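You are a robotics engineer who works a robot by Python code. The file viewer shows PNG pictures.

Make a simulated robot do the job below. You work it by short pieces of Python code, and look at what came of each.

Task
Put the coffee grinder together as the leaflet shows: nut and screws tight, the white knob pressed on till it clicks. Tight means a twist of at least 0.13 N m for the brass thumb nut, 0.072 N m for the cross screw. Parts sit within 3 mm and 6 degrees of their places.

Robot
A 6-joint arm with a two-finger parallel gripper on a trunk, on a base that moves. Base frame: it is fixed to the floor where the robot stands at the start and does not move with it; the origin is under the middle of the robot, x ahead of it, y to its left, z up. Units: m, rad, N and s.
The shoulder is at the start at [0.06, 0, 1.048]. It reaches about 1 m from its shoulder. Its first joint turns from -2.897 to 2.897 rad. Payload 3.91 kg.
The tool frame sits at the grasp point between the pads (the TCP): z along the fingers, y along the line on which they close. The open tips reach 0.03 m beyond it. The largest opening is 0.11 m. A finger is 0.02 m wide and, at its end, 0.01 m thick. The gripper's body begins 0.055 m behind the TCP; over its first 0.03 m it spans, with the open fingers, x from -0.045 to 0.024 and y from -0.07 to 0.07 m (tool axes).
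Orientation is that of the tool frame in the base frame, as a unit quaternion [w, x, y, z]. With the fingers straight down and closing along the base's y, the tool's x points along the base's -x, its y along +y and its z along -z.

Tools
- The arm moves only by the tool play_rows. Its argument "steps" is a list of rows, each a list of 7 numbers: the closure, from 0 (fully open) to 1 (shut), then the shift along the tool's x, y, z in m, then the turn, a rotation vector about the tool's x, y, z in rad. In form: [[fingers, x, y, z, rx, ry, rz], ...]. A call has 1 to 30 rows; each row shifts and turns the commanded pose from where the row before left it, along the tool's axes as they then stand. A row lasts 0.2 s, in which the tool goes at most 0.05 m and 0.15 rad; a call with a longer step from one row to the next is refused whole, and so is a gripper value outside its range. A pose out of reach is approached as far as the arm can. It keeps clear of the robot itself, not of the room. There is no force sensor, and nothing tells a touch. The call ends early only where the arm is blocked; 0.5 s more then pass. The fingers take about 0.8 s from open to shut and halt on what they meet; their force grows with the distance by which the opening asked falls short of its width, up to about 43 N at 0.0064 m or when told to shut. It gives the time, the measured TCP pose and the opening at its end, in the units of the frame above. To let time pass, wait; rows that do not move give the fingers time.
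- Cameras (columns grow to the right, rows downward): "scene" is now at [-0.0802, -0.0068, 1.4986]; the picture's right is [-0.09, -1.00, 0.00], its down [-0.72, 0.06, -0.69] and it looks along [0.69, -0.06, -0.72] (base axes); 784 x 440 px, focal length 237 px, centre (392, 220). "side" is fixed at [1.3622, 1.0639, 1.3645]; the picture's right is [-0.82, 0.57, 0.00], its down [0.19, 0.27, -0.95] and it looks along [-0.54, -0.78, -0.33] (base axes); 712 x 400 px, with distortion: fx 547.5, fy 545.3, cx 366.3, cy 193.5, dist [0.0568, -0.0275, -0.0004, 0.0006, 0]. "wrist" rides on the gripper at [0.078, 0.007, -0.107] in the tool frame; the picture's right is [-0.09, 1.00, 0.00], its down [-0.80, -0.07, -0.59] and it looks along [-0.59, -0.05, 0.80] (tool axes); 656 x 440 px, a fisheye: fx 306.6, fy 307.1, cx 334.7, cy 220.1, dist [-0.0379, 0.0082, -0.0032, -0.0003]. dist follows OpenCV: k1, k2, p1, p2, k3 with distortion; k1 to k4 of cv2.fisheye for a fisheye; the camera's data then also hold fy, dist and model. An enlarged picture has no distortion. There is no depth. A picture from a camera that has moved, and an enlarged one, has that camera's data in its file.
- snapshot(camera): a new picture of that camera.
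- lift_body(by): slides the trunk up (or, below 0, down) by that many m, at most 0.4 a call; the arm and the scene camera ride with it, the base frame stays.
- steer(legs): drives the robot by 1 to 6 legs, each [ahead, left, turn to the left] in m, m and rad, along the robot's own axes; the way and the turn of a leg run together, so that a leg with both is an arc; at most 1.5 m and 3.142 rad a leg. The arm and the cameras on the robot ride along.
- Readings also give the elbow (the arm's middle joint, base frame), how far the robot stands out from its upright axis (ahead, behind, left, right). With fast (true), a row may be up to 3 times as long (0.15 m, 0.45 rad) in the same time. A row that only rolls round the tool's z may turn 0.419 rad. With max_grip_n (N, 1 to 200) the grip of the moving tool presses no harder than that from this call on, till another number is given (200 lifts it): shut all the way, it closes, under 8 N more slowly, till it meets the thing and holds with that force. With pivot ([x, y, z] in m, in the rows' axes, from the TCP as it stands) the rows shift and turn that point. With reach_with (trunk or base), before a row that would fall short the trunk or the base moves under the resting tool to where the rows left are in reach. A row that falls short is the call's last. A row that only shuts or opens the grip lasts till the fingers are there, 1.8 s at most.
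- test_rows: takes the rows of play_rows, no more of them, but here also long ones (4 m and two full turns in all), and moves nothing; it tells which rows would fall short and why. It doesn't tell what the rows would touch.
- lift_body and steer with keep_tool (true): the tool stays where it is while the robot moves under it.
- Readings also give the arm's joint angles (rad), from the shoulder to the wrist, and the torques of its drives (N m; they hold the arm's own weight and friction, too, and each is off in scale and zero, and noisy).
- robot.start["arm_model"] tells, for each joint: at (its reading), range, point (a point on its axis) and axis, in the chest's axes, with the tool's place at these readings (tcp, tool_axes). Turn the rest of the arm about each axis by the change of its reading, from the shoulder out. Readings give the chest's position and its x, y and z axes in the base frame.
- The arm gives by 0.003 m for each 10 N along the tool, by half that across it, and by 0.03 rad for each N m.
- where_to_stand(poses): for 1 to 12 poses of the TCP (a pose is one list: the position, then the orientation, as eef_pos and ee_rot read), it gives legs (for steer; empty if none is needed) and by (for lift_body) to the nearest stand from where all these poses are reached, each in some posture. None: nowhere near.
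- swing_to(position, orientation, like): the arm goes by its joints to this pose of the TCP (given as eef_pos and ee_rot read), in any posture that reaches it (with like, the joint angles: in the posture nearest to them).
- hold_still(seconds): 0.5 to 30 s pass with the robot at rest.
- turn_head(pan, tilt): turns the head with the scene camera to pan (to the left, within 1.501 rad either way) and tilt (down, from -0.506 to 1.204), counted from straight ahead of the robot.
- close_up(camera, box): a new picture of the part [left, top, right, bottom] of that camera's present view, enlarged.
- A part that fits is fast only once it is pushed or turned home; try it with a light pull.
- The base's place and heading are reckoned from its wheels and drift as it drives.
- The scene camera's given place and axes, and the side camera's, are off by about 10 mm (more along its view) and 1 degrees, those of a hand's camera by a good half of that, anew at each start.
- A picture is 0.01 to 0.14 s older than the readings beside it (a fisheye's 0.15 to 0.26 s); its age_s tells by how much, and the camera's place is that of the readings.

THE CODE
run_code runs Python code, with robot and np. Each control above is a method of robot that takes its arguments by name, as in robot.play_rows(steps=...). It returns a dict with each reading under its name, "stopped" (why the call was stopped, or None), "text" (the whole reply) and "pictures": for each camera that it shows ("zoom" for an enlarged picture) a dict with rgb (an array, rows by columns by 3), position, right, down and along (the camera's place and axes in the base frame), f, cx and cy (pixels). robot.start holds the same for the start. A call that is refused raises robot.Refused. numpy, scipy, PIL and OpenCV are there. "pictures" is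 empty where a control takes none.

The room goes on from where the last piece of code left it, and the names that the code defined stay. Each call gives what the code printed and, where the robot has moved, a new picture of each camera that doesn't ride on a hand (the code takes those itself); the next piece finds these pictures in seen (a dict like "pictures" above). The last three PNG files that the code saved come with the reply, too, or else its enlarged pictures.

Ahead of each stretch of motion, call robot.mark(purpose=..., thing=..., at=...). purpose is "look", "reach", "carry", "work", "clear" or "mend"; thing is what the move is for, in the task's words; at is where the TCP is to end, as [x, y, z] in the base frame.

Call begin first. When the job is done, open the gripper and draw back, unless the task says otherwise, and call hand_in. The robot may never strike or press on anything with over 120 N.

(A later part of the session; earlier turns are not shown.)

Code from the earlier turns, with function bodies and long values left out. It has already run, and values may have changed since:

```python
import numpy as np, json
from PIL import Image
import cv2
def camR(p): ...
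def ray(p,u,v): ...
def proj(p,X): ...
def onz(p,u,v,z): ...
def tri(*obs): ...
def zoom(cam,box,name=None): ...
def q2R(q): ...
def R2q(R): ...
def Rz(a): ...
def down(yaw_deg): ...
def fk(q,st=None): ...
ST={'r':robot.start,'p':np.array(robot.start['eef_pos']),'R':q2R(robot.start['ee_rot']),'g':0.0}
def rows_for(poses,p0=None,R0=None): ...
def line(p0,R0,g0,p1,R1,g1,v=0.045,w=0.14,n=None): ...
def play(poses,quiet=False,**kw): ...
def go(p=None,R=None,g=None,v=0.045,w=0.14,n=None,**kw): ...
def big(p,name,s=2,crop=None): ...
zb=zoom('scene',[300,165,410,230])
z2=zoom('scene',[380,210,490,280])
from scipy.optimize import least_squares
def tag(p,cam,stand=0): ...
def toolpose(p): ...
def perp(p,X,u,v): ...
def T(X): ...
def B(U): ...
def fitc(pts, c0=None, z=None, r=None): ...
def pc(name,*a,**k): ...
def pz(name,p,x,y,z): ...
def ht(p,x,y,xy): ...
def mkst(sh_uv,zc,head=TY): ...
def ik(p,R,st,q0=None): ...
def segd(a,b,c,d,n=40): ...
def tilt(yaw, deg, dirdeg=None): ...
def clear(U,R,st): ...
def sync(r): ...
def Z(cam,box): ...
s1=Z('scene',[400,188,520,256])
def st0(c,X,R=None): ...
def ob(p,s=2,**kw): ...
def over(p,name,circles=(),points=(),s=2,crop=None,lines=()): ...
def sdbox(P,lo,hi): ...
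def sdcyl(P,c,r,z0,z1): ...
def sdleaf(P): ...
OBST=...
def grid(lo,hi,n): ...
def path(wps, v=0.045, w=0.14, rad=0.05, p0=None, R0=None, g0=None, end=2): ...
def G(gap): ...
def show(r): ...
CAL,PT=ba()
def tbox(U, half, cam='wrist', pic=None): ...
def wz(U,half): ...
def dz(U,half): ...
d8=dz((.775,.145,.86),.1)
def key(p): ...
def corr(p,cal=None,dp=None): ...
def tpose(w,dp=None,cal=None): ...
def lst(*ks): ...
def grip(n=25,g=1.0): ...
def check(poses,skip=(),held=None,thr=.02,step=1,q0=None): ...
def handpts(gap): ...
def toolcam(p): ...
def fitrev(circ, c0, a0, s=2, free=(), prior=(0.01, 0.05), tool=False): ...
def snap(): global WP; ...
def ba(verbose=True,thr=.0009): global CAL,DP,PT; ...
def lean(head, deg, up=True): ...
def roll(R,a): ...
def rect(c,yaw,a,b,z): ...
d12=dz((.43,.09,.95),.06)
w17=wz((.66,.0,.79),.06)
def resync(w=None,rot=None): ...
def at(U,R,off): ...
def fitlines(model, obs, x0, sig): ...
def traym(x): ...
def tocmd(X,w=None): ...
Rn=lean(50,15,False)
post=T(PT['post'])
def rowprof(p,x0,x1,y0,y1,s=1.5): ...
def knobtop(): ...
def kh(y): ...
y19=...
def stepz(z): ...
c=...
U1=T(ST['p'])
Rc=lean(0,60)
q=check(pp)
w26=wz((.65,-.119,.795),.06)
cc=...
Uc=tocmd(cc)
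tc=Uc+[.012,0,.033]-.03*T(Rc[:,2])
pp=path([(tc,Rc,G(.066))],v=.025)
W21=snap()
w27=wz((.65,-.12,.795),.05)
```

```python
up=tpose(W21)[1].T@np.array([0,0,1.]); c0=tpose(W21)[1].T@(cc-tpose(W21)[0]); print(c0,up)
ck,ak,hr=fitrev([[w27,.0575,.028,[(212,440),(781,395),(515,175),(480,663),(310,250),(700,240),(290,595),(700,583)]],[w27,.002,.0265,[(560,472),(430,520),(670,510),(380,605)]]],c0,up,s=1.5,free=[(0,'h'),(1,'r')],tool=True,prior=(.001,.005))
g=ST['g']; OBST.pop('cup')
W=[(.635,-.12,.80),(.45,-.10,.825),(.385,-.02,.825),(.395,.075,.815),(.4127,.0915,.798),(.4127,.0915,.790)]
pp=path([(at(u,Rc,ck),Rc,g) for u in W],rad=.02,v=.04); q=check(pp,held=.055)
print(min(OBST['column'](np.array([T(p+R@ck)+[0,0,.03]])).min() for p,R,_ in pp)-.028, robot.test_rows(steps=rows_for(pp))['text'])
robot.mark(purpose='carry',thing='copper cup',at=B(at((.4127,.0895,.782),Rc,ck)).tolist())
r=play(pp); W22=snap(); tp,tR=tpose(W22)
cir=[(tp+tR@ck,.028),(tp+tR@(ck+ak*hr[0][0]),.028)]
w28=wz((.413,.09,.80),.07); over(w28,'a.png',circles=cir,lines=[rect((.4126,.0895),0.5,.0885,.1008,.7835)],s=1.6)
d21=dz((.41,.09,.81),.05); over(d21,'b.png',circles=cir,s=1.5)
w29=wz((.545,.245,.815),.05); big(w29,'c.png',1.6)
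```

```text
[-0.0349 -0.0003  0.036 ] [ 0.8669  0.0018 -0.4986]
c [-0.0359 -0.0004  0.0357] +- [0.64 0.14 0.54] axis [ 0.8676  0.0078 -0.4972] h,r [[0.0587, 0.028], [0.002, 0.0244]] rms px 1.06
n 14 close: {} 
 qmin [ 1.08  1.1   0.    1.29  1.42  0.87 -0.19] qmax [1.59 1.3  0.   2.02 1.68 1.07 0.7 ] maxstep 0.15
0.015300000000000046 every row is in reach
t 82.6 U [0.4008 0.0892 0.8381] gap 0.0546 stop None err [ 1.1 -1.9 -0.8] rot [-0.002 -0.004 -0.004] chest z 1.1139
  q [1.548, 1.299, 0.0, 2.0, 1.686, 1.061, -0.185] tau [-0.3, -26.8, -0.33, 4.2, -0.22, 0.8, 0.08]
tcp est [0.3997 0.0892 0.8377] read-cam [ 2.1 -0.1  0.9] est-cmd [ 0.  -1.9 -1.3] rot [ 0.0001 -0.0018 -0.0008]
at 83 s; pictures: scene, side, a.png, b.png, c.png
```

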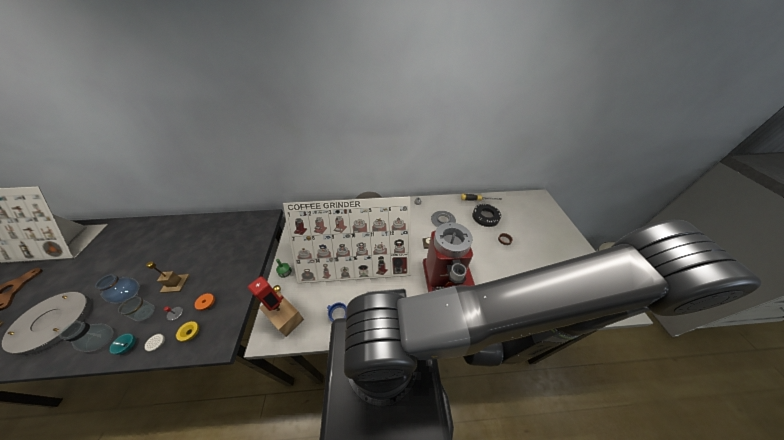

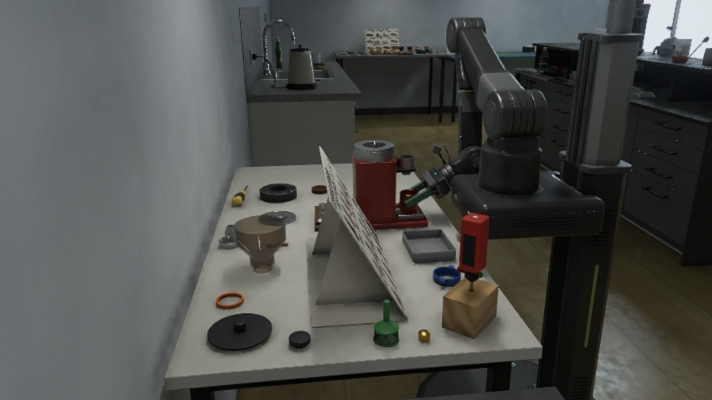

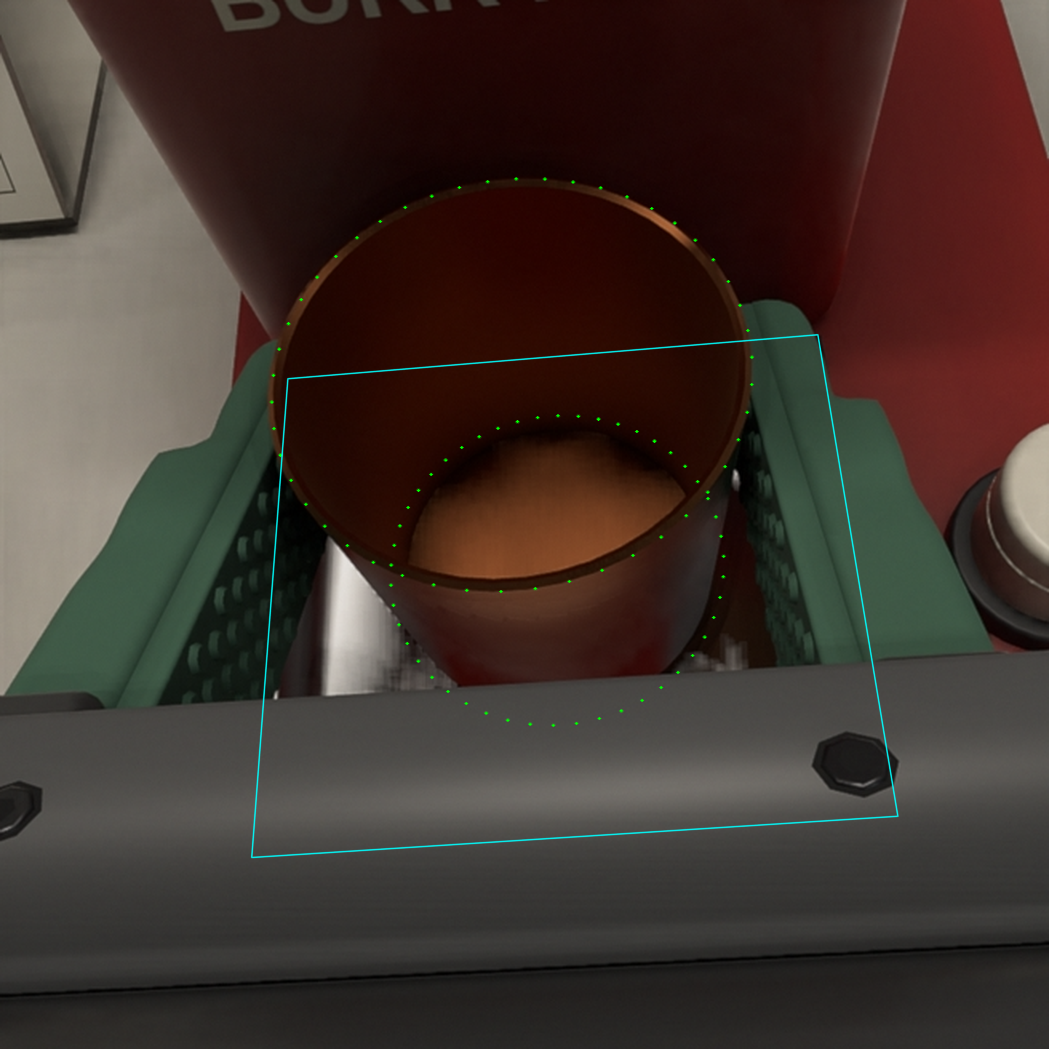

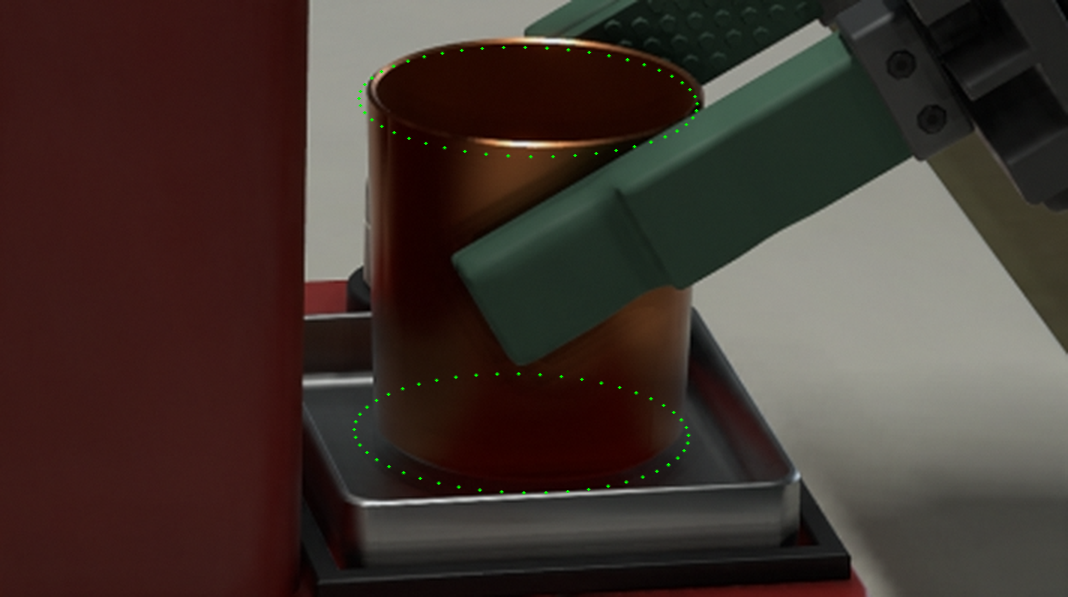

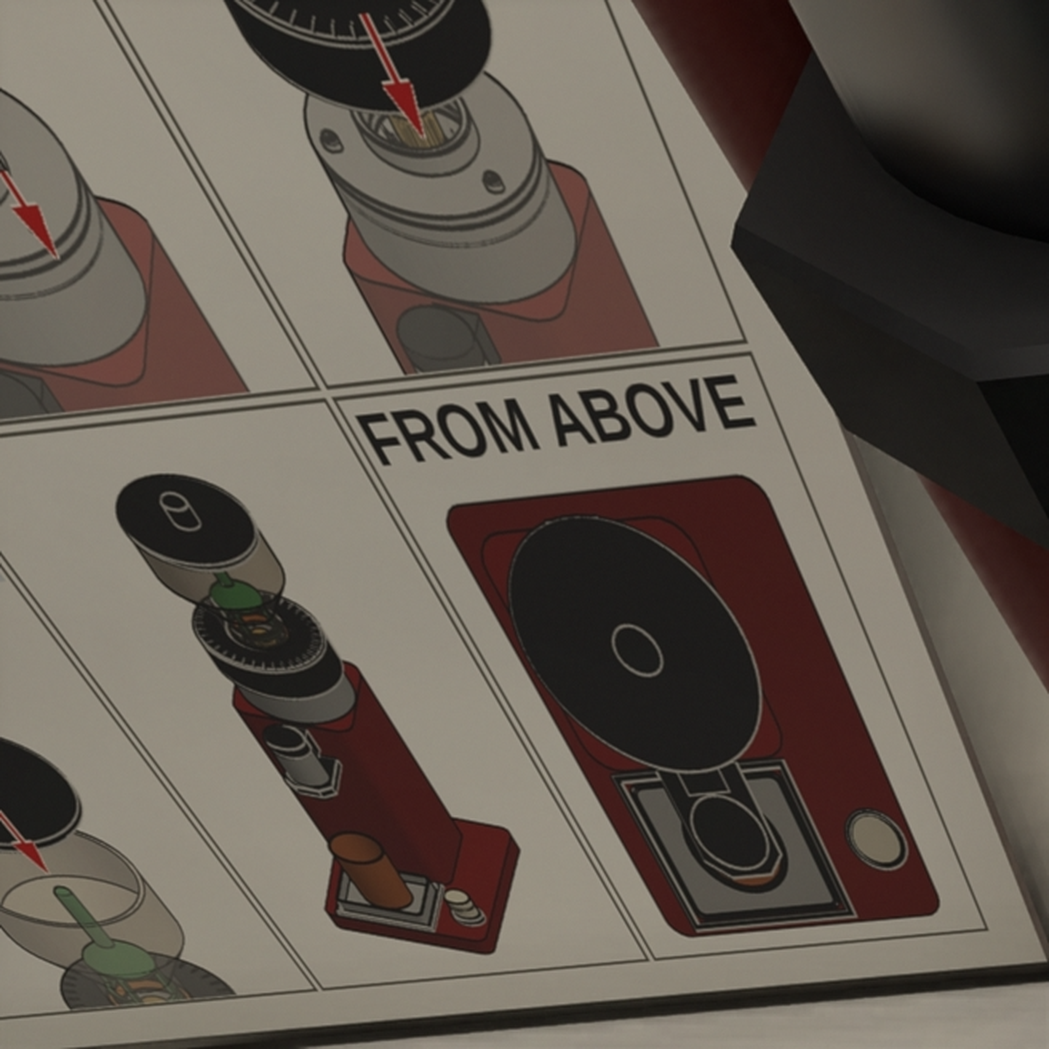

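```python
src=np.float32([(613,772),(783,760),(857,915),(697,931)]); dst=np.float32([T(PT[k])[:2] for k in ('fFL','fFR','fNR','fNL')])
H=cv2.getPerspectiveTransform(src,dst); f=lambda l:cv2.perspectiveTransform(np.float32([l]),H)[0]
print(f([(729,833),(876,839),(637,651)])); Q=f([(682,840),(789,855),(752,893),(700,875),(780,880)]); print(Q)
so=least_squares(lambda x:np.linalg.norm(Q-x[:2],axis=1)-x[2],[.413,.09,.028]); print('cup place',so.x)
ct,_,_=fitrev([[w28,0,.028,[(269,400),(751,368),(528,179),(500,591)],1.6],[d21,0,.028,[(366,92),(705,95),(535,37),(535,149)],1.5]],tp+tR@(ck+ak*hr[0][0]),[0,0,1],free=[(0,'r'),(1,'r')],prior=(.01,.005))
big(wz((.60,.31,.91),.11),'a.png',2)
big(wz((.56,.42,.85),.11),'b.png',2)
```

```text
[[0.4203 0.0921]
 [0.4113 0.0047]
 [0.5164 0.093 ]]
[[0.4183 0.1214]
 [0.4059 0.0628]
 [0.3865 0.0961]
 [0.3987 0.1214]
 [0.3925 0.0755]]
cup place [0.4158 0.0929 0.0304]
c [0.4118 0.0892 0.8491] +- [0.13 0.12 0.15] axis [0.0016 0.0026 1.    ] h,r [[0.0, 0.0276], [0.0, 0.0281]] rms px 0.45
at 83 s; pictures: a.png, b.png
```

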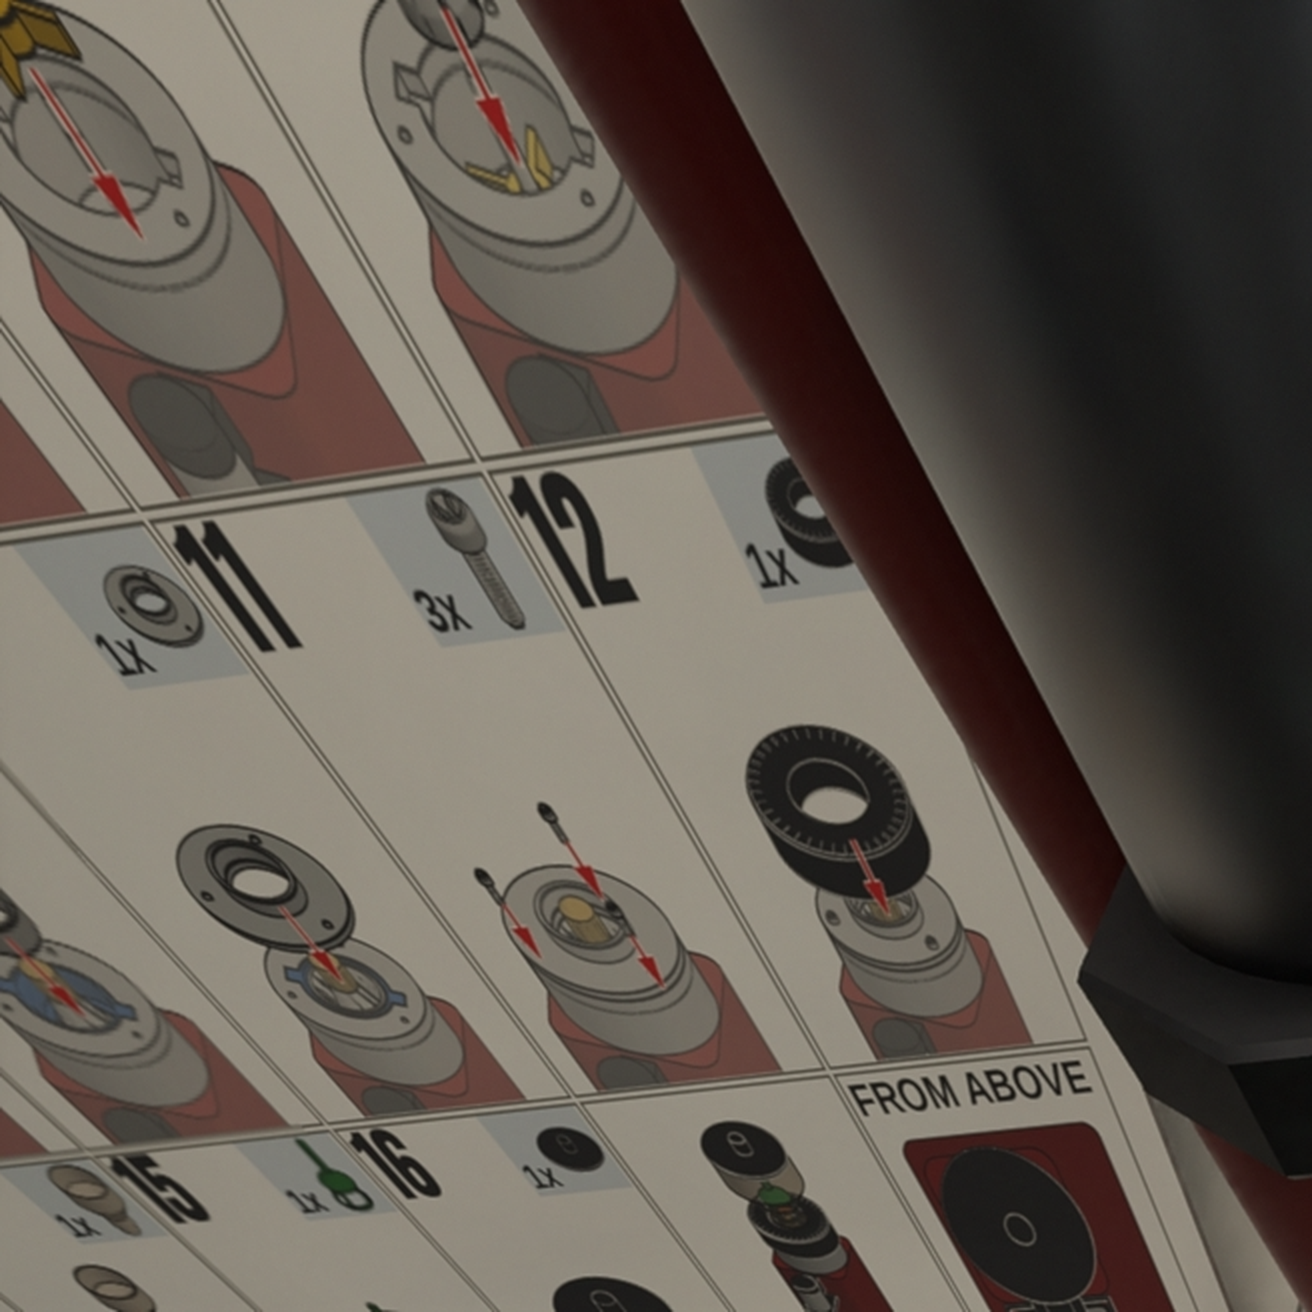

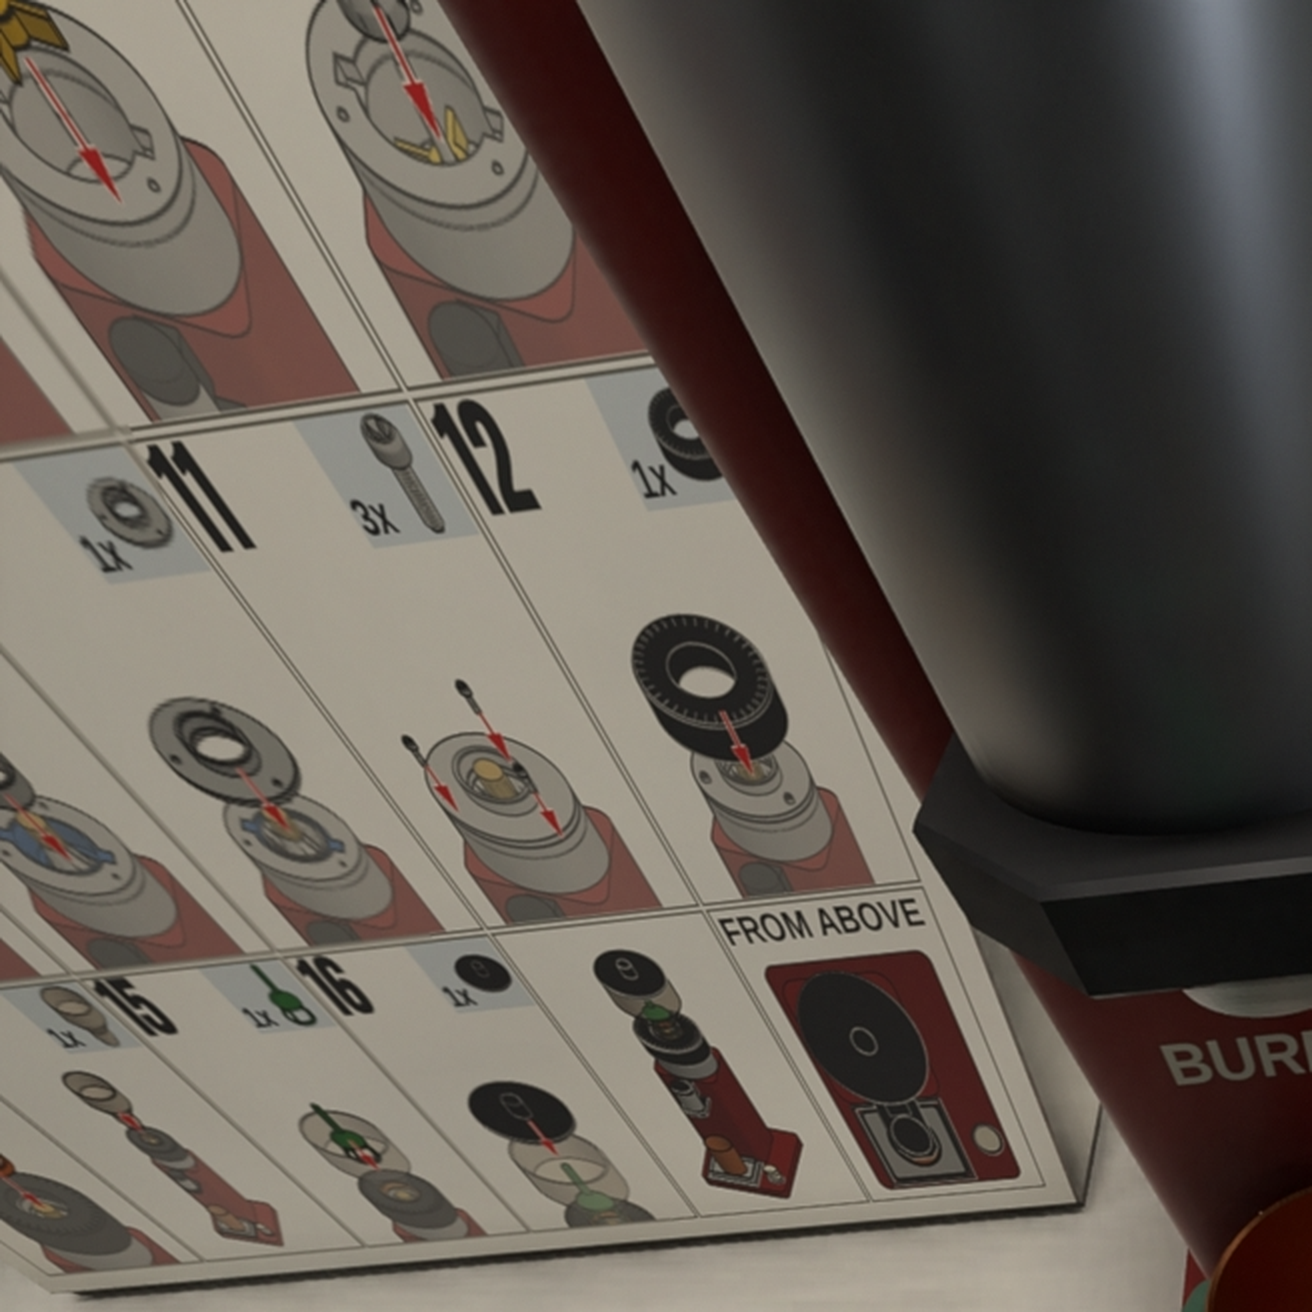

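```python
w30=wz((.535,.243,.805),.034); print(w30['f'])
n=np.cross(PT['lfTL']-PT['lfTR'],PT['lfBL']-PT['lfTL']); n/=np.linalg.norm(n); e1=PT['lfTR']-PT['lfTL']; e1/=np.linalg.norm(e1); e2=np.cross(n,e1); e2*=np.sign(e2[2]); 
o,d=ray(corr(w29),735/1.6,845/1.6); C=o+d*((PT['lfTL']-o)@n)/(d@n)
xs=(np.arange(1200)-450)*.00005; ys=(np.arange(1300)-900)*.00005; XX,YY=np.meshgrid(xs,ys)
uv=proj(corr(w30),(C+XX[...,None]*e1-YY[...,None]*e2).reshape(-1,3)).reshape(1300,1200,2).astype(np.float32)-.5
im=cv2.remap(w30['rgb'],uv[...,0],uv[...,1],cv2.INTER_CUBIC); Image.fromarray(np.clip(im*1.5,0,255).astype(np.uint8)).save('a.png')
```

```text
1305.2
at 83 s; pictures: a.png
```

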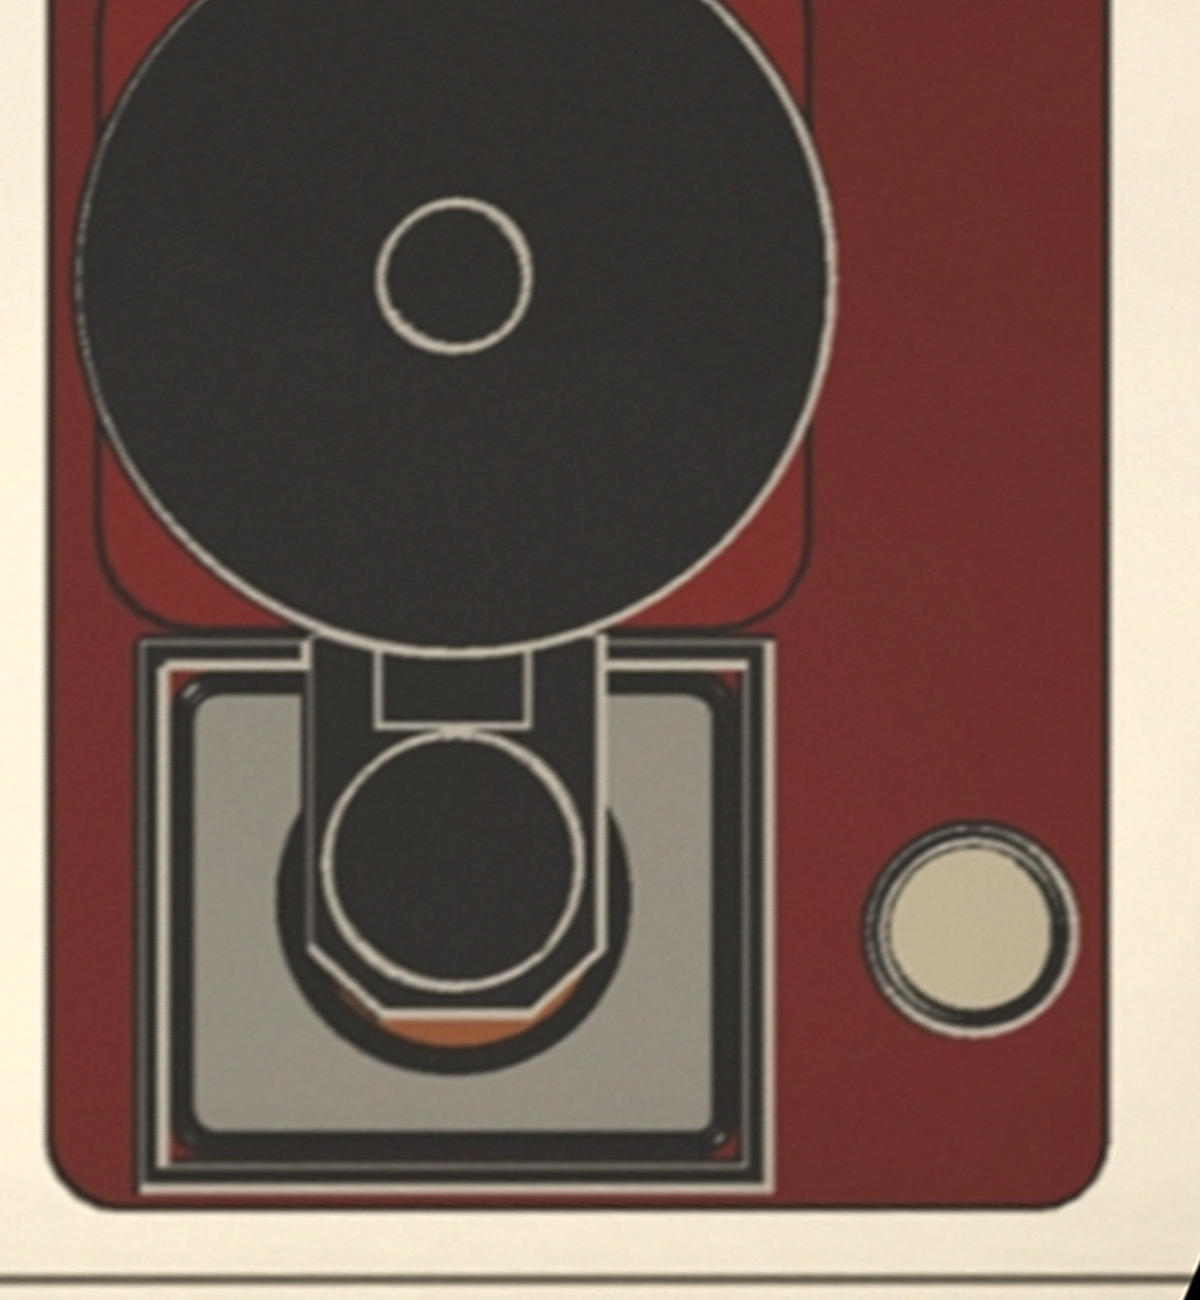

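```python
U0=T(ST['p'])+[.003,.0006,0]
r=play(path([(U0+[0,0,-.003],Rc,g),(U0+[0,0,-.0072],Rc,g)],v=.004,rad=.002))
r=play([(ST['p'],Rc,G(.068))]*2)
W23=snap(); cir=[(B([.415,.0896,.8416]),.028)]
w31=wz((.413,.09,.82),.06); over(w31,'a.png',circles=cir,s=1.3)
d22=dz((.41,.09,.81),.05); over(d22,'b.png',circles=cir,s=1.5)
```

```text
t 83.7 U [0.4015 0.0906 0.8324] gap 0.0546 stop None err [-1.2 -1.1  0.7] rot [-0.004 -0.004 -0.001] chest z 1.1141
  q [1.541, 1.321, 0.0, 1.99, 1.696, 1.066, -0.199] tau [0.18, -24.32, -0.25, 3.42, -0.31, -0.14, 0.07]
t 84.7 U [0.4027 0.0891 0.8312] gap 0.0683 stop None err [ 0.  -2.6 -0.5] rot [-0.004 -0.004 -0.001] chest z 1.1139
  q [1.543, 1.325, 0.0, 1.988, 1.696, 1.068, -0.201] tau [-0.29, -27.58, -0.46, 4.55, -0.2, 0.65, 0.05]
tcp est [0.4022 0.0903 0.8304] read-cam [ 1.2 -2.3  1.5] est-cmd [-0.6 -1.4 -1.3] rot [-0.0035 -0.0086 -0.0019]
at 85 s; pictures: scene, side, a.png, b.png
```

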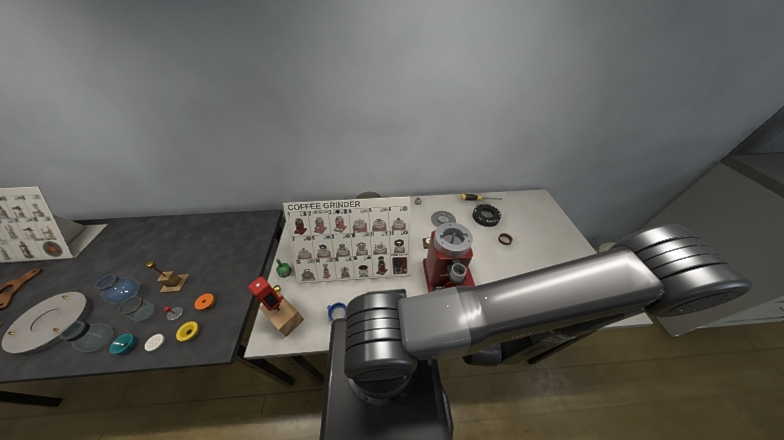

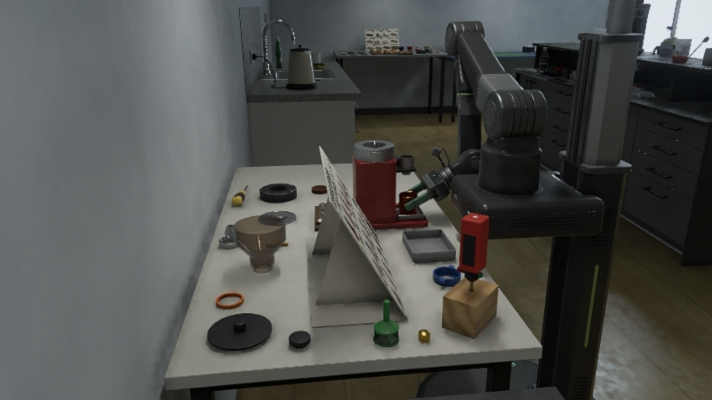

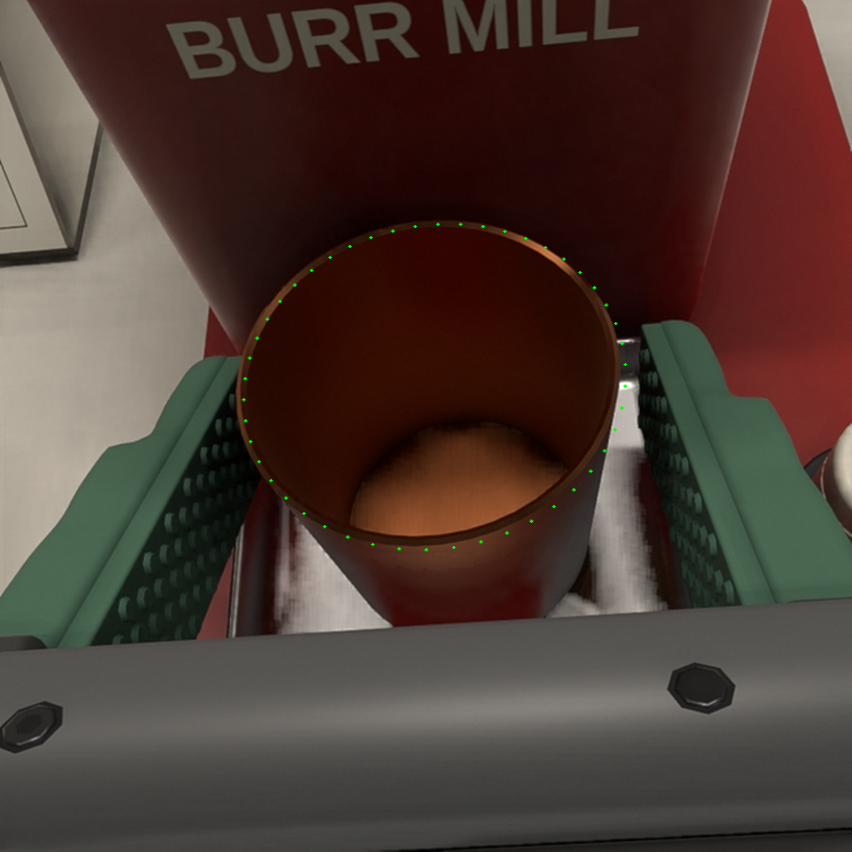

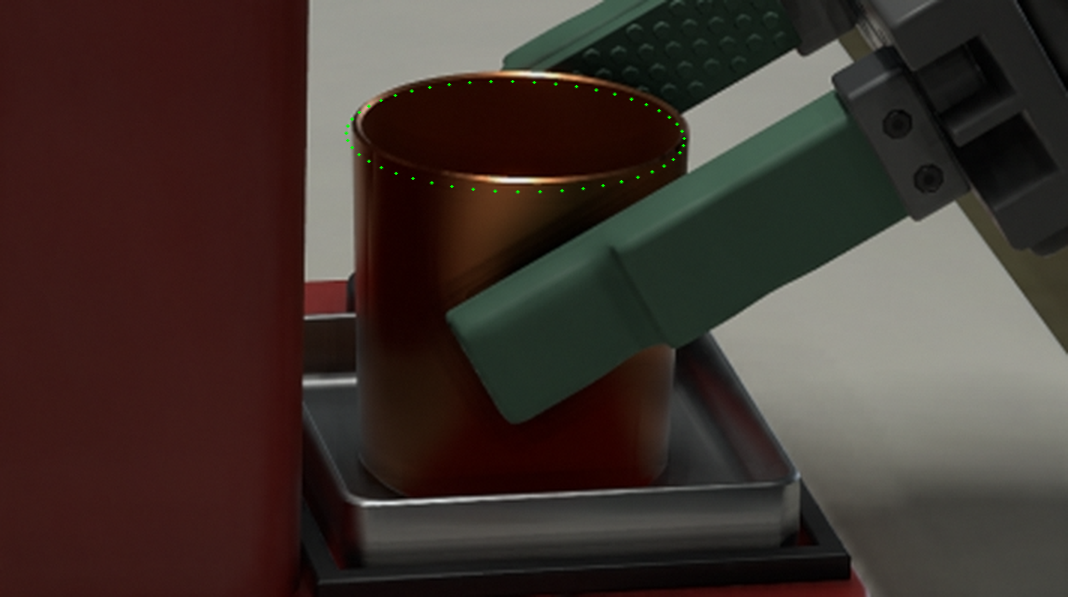

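```python
OBST['cup']=lambda P:sdcyl(P,[.415,.09],.028,.78,.843); OBST['lid']=lambda P:sdcyl(P,[.845,.63],.061,.76,.772)
OBST['wood']=lambda P:sdcyl(P,[.394,.640],.062,.76,.831); OBST['driver']=lambda P:sdcyl(P,[.395,.640],.031,.83,.988); OBST['stopper']=lambda P:sdcyl(P,[.570,.683],.024,.76,.845)
lst('captop','lfTL','lfTR','lfBL','stop','nut','dtop','lidtop')
U1=T(ST['p']); Rk=lean(-90,22,False); cp=T(PT['captop']); tipk=np.array([cp[0],cp[1]-.001,.7705]); tk=tipk-.03*T(Rk[:,2])
pp=path([(U1-.06*T(Rc[:,2]),Rc,G(.068)),((.345,.09,.98),tilt(-178,35,180),G(.06)),((.40,.16,1.11),tilt(-165,10,170),G(.06)),((.55,.45,1.14),tilt(-120,8,110),G(.055)),((.70,.74,1.06),lean(-92,20,False),G(.055)),(tk-.06*T(Rk[:,2]),Rk,G(.055))],rad=.04); q=check(pp); 
q=check([(B(tk),Rk,G(.052))],q0=q,thr=.06)
print(robot.test_rows(steps=rows_for(pp[:30]))['text'])
```

```text
captop [0.7317 0.6766 0.7754]
lfTL [0.6664 0.6259 1.0241]
lfTR [0.6691 0.207  1.0242]
lfBL [0.5164 0.6237 0.7645]
stop [0.5693 0.6824 0.8431]
nut [0.498  0.6914 0.7767]
dtop [0.3948 0.6388 0.986 ]
lidtop [0.8454 0.6299 0.7883]
n 30 close: {('finger', 'cup'): (0.004, 0)} 
 qmin [-0.87 -0.08  0.    0.77 -0.27  0.61 -0.18] qmax [1.67 1.35 0.   2.22 1.62 1.57 2.84] maxstep 0.52
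n 1 close: {('finger', 'table'): (0.006, 0), ('finger', 'lid'): (0.025, 0), ('fore', 'leaflet'): (0.053, 0)} 
 qmin [-0.79  1.41  0.    0.81 -0.29  1.21  2.51] qmax [-0.79  1.41  0.    0.81 -0.29  1.21  2.51] maxstep 0
every row is in reach
at 85 s; pictures: scene, side
```

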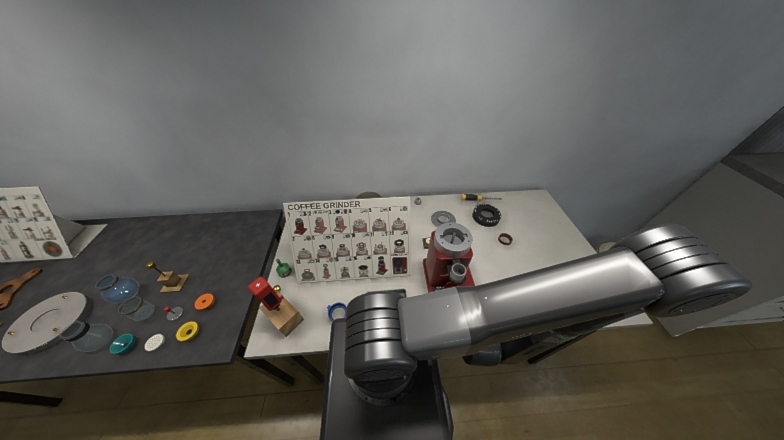

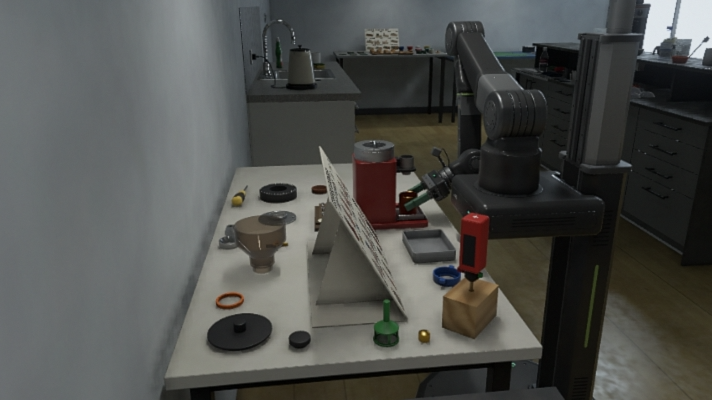

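```python
pp=path([(U1-.06*T(Rc[:,2]),Rc,G(.068)),((.345,.09,.98),tilt(-175,35,180),G(.06)),((.41,.16,1.11),tilt(-155,10,170),G(.06)),((.55,.45,1.14),tilt(-105,8,110),G(.055)),((.70,.74,1.06),lean(-90,20,False),G(.055)),(tk-.06*T(Rk[:,2]),Rk,G(.055))],rad=.04); q=check(pp)
robot.mark(purpose='clear',thing='copper cup',at=B(U1-.06*T(Rc[:,2])).tolist()); 
robot.mark(purpose='reach',thing='black cap',at=B(tk).tolist())
r=play(pp); W24=snap()
w32=wz((cp[0],cp[1],.77),.05); over(w32,'a.png',circles=[(PT['captop'],.02)],points=[PT['foot']],s=1.6)
s4=Z('scene',[420,255,490,320]); over(s4,'b.png',circles=cir,s=1.5)
```

```text
n 30 close: {('finger', 'cup'): (0.005, 0)} 
 qmin [-0.87 -0.06  0.    0.77 -0.27  0.6  -0.18] qmax [1.67 1.35 0.   2.21 1.62 1.56 2.6 ] maxstep 0.44
t 91.7 U [0.7328 0.7078 0.8543] gap 0.0556 stop None err [ 1.1 -1.4  0.4] rot [-0.003 -0.005  0.004] chest z 1.1148
  q [-0.815, 1.33, 0.0, 0.806, -0.276, 1.299, 2.498] tau [-0.19, -41.66, -0.38, -7.58, -1.14, 0.26, 0.03]
tcp est [0.7326 0.708  0.8536] read-cam [ 0.4 -0.3  1.4] est-cmd [ 0.9 -1.3 -0.3] rot [-0.0026 -0.0052 -0.0002]
at 92 s; pictures: scene, side, a.png, b.png
```

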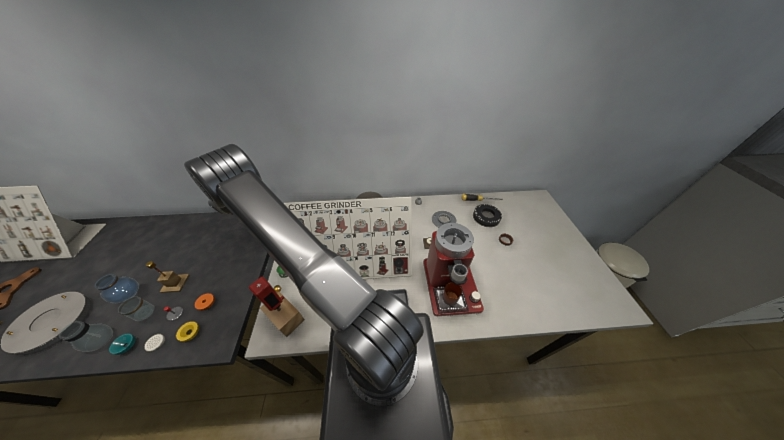

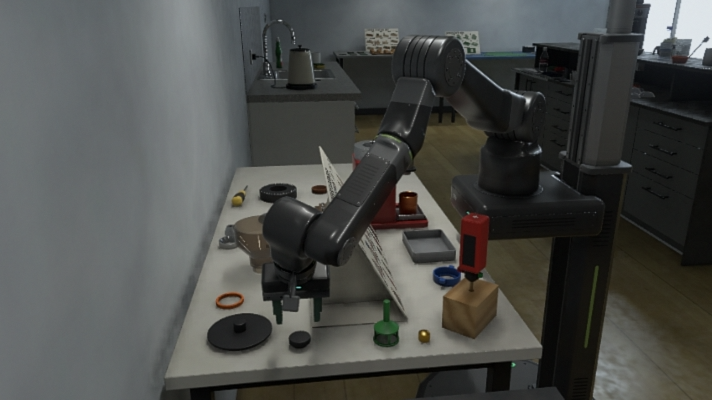

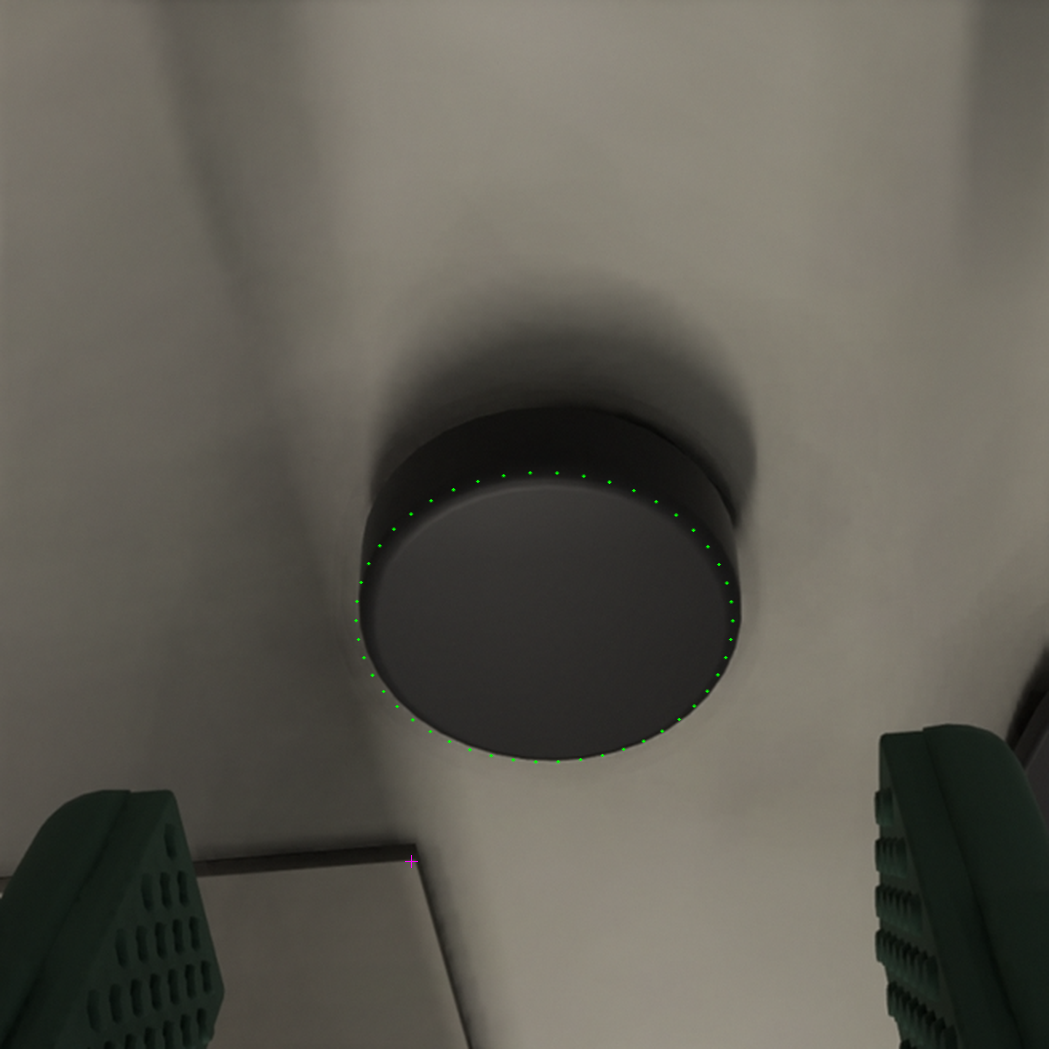

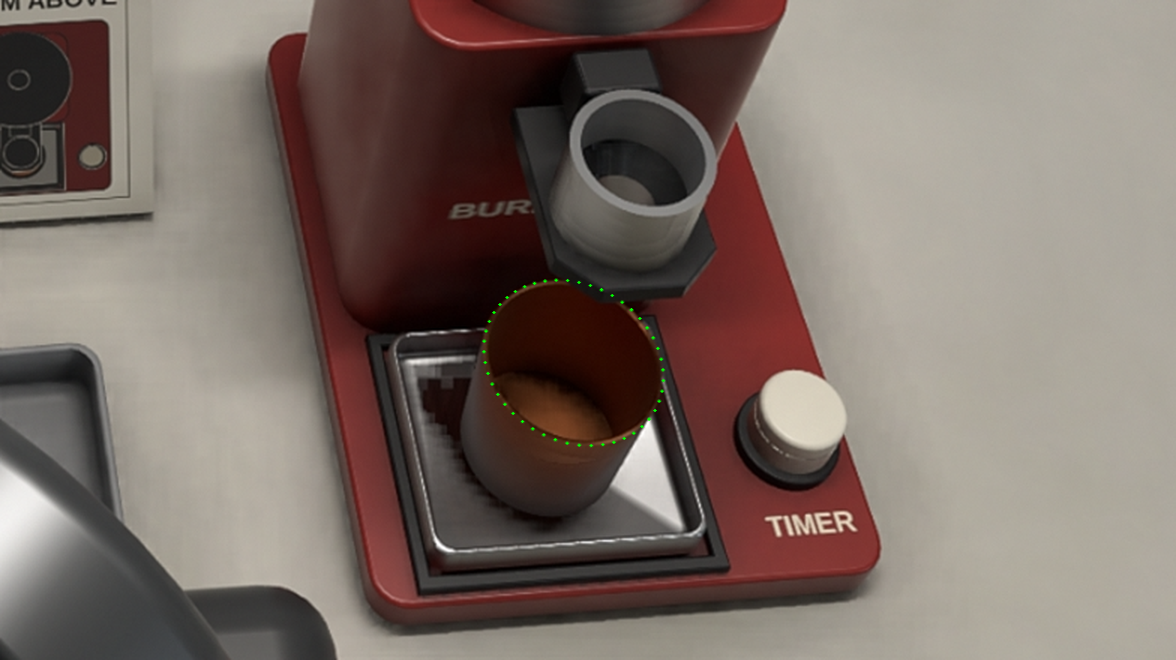

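```python
Uk=tocmd(PT['captop']+B([.0006,0,0])); tipk=Uk+[0,-.003,-.0058]; tk=tipk-.03*T(Rk[:,2])
r=play(path([(tk,Rk,G(.05))],v=.025)); r=play([(ST['p'],ST['R'],G(.0365))]*2)
W25=snap(); w33=wz((cp[0],cp[1],.77),.035); over(w33,'a.png',s=1.4)
d23=dz((cp[0],cp[1],.78),.03); over(d23,'b.png',s=1.4)
```

```text
t 92.9 U [0.733  0.6845 0.7968] gap 0.0504 stop None err [ 1.7 -1.6 -1. ] rot [-0.006 -0.003  0.003] chest z 1.1148
  q [-0.791, 1.4, 0.0, 0.843, -0.293, 1.194, 2.51] tau [0.02, -41.2, -0.29, -6.81, -1.19, 0.17, -0.01]
t 94.0 U [0.7327 0.6843 0.7966] gap 0.0395 stop None err [ 1.3 -1.7 -1.2] rot [-0.01  -0.001  0.001] chest z 1.1148
  q [-0.791, 1.4, 0.0, 0.841, -0.293, 1.196, 2.508] tau [-0.49, -41.07, -0.42, -6.86, -0.98, 0.23, 0.01]
tcp est [0.7325 0.6847 0.7966] read-cam [ 0.3 -0.8 -0.1] est-cmd [ 1.1 -1.3 -1.1] rot [-0.0082  0.0003  0.0019]
at 94 s; pictures: scene, side, a.png, b.png
```

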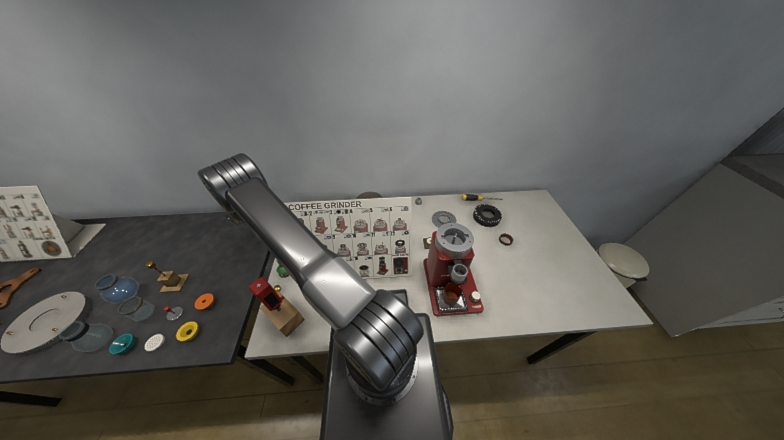

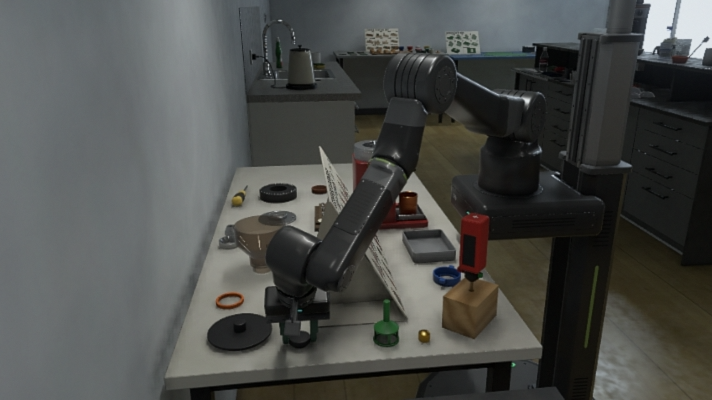

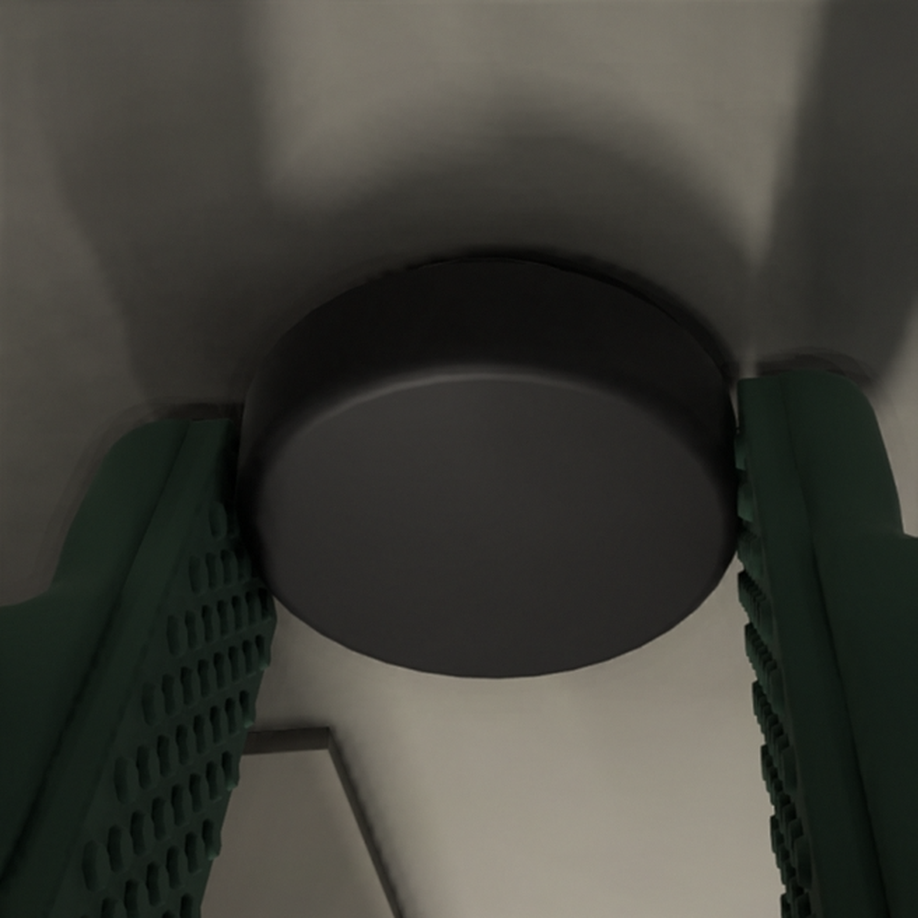

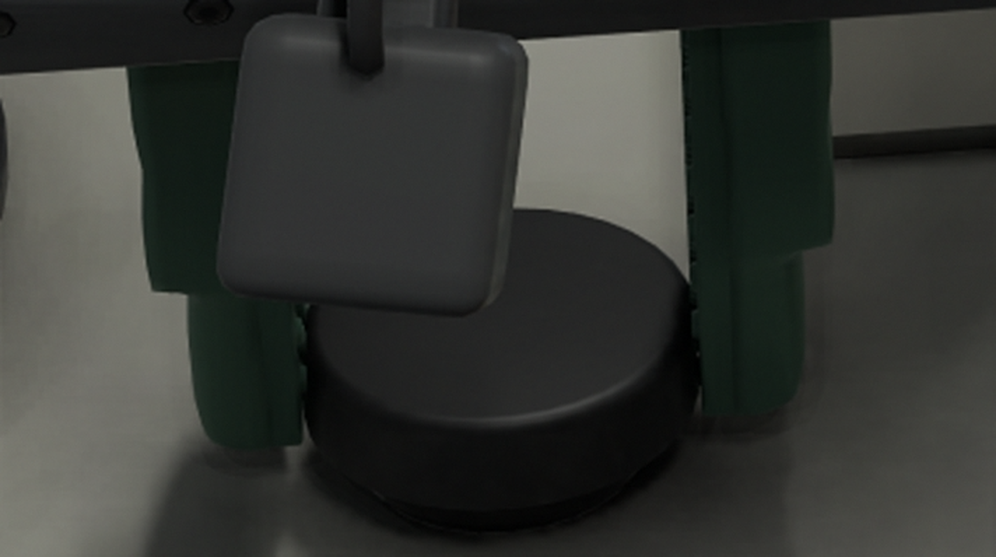

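```python
up=tpose(W25)[1].T@np.array([0,0,1.]); c0=tpose(W25)[1].T@(PT['captop']-tpose(W25)[0]); print(c0,up)
ck,ak,hr=fitrev([[w33,-.0007,.0198,[(490,678),(330,636),(650,636),(236,500),(738,500)]],[w33,-.0098,.020,[(490,257),(330,300),(650,300)]]],c0,up,s=1.4,free=[(1,'h')],tool=True,prior=(.001,.01))
csp,_,_=fitrev([[s4,0,.0203,[(569,140),(717,165),(632,89),(655,216)],1.5],[d12,0,.0203,[(387,216),(547,217),(467,198),(467,237)],1.2]],B([.421,.09,.9567]),[0,0,1],prior=(.01,.005)); sp=T(csp)
g=ST['g']; Rn=lean(0,22,False); hov=at(sp+[0,.0015,.0154+.008],Rn,ck)
pp=path([(tk-.10*T(Rk[:,2]),Rk,g),((.69,.73,1.07),lean(-85,22,False),g),((.53,.45,1.13),lean(-50,22,False),g),(hov+[-.015,.04,.08],lean(-5,22,False),g),(hov+[-.002,0,.03],Rn,g),(hov,Rn,g)],rad=.04); q=check(pp,held=.04)
robot.mark(purpose='carry',thing='black cap',at=B(hov-[0,0,.0135]).tolist())
r=play(pp); W26=snap(); tp,tR=tpose(W26); cir=[(tp+tR@ck,.02),(csp,.0203)]
w34=wz(sp+[0,0,.005],.04); over(w34,'a.png',circles=cir,s=1.6)
d24=dz(sp+[0,0,.01],.03); over(d24,'b.png',circles=cir,s=1.6)
```

```text
[ 0.0005 -0.0009  0.0227] [-0.3822 -0.0003 -0.9241]
c [0.0018 0.0002 0.0214] +- [0.26 0.08 0.4 ] axis [-0.372   0.0053 -0.9282] h,r [[-0.0007, 0.0198], [-0.0098, 0.02]] rms px 1.42
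c [0.4215 0.0906 0.9572] +- [0.24 0.28 0.  ] axis [-0.0006 -0.0023  1.    ] h,r [[0.0, 0.0203], [0.0, 0.0203]] rms px 0.69
n 26 close: {('finger', 'spout'): (0.012, 25)} 
 qmin [-0.89 -0.13  0.    0.79 -0.5   0.49 -1.44] qmax [0.87 1.37 0.   2.36 0.67 1.54 2.51] maxstep 0.59
t 99.8 U [0.4137 0.0887 1.0029] gap 0.0395 stop None err [-1.5 -3.2  1.9] rot [ 0.001 -0.004 -0.006] chest z 1.114
  q [0.878, 0.377, 0.0, 2.112, 0.663, 0.487, -1.438] tau [-0.3, -15.3, -0.38, -4.19, -0.37, -0.01, 0.04]
tcp est [0.4134 0.0889 1.0027] read-cam [ 0.4 -0.3  0.4] est-cmd [-1.7 -3.   1.6] rot [ 0.0003 -0.0038 -0.0071]
at 100 s; pictures: scene, side, a.png, b.png
```

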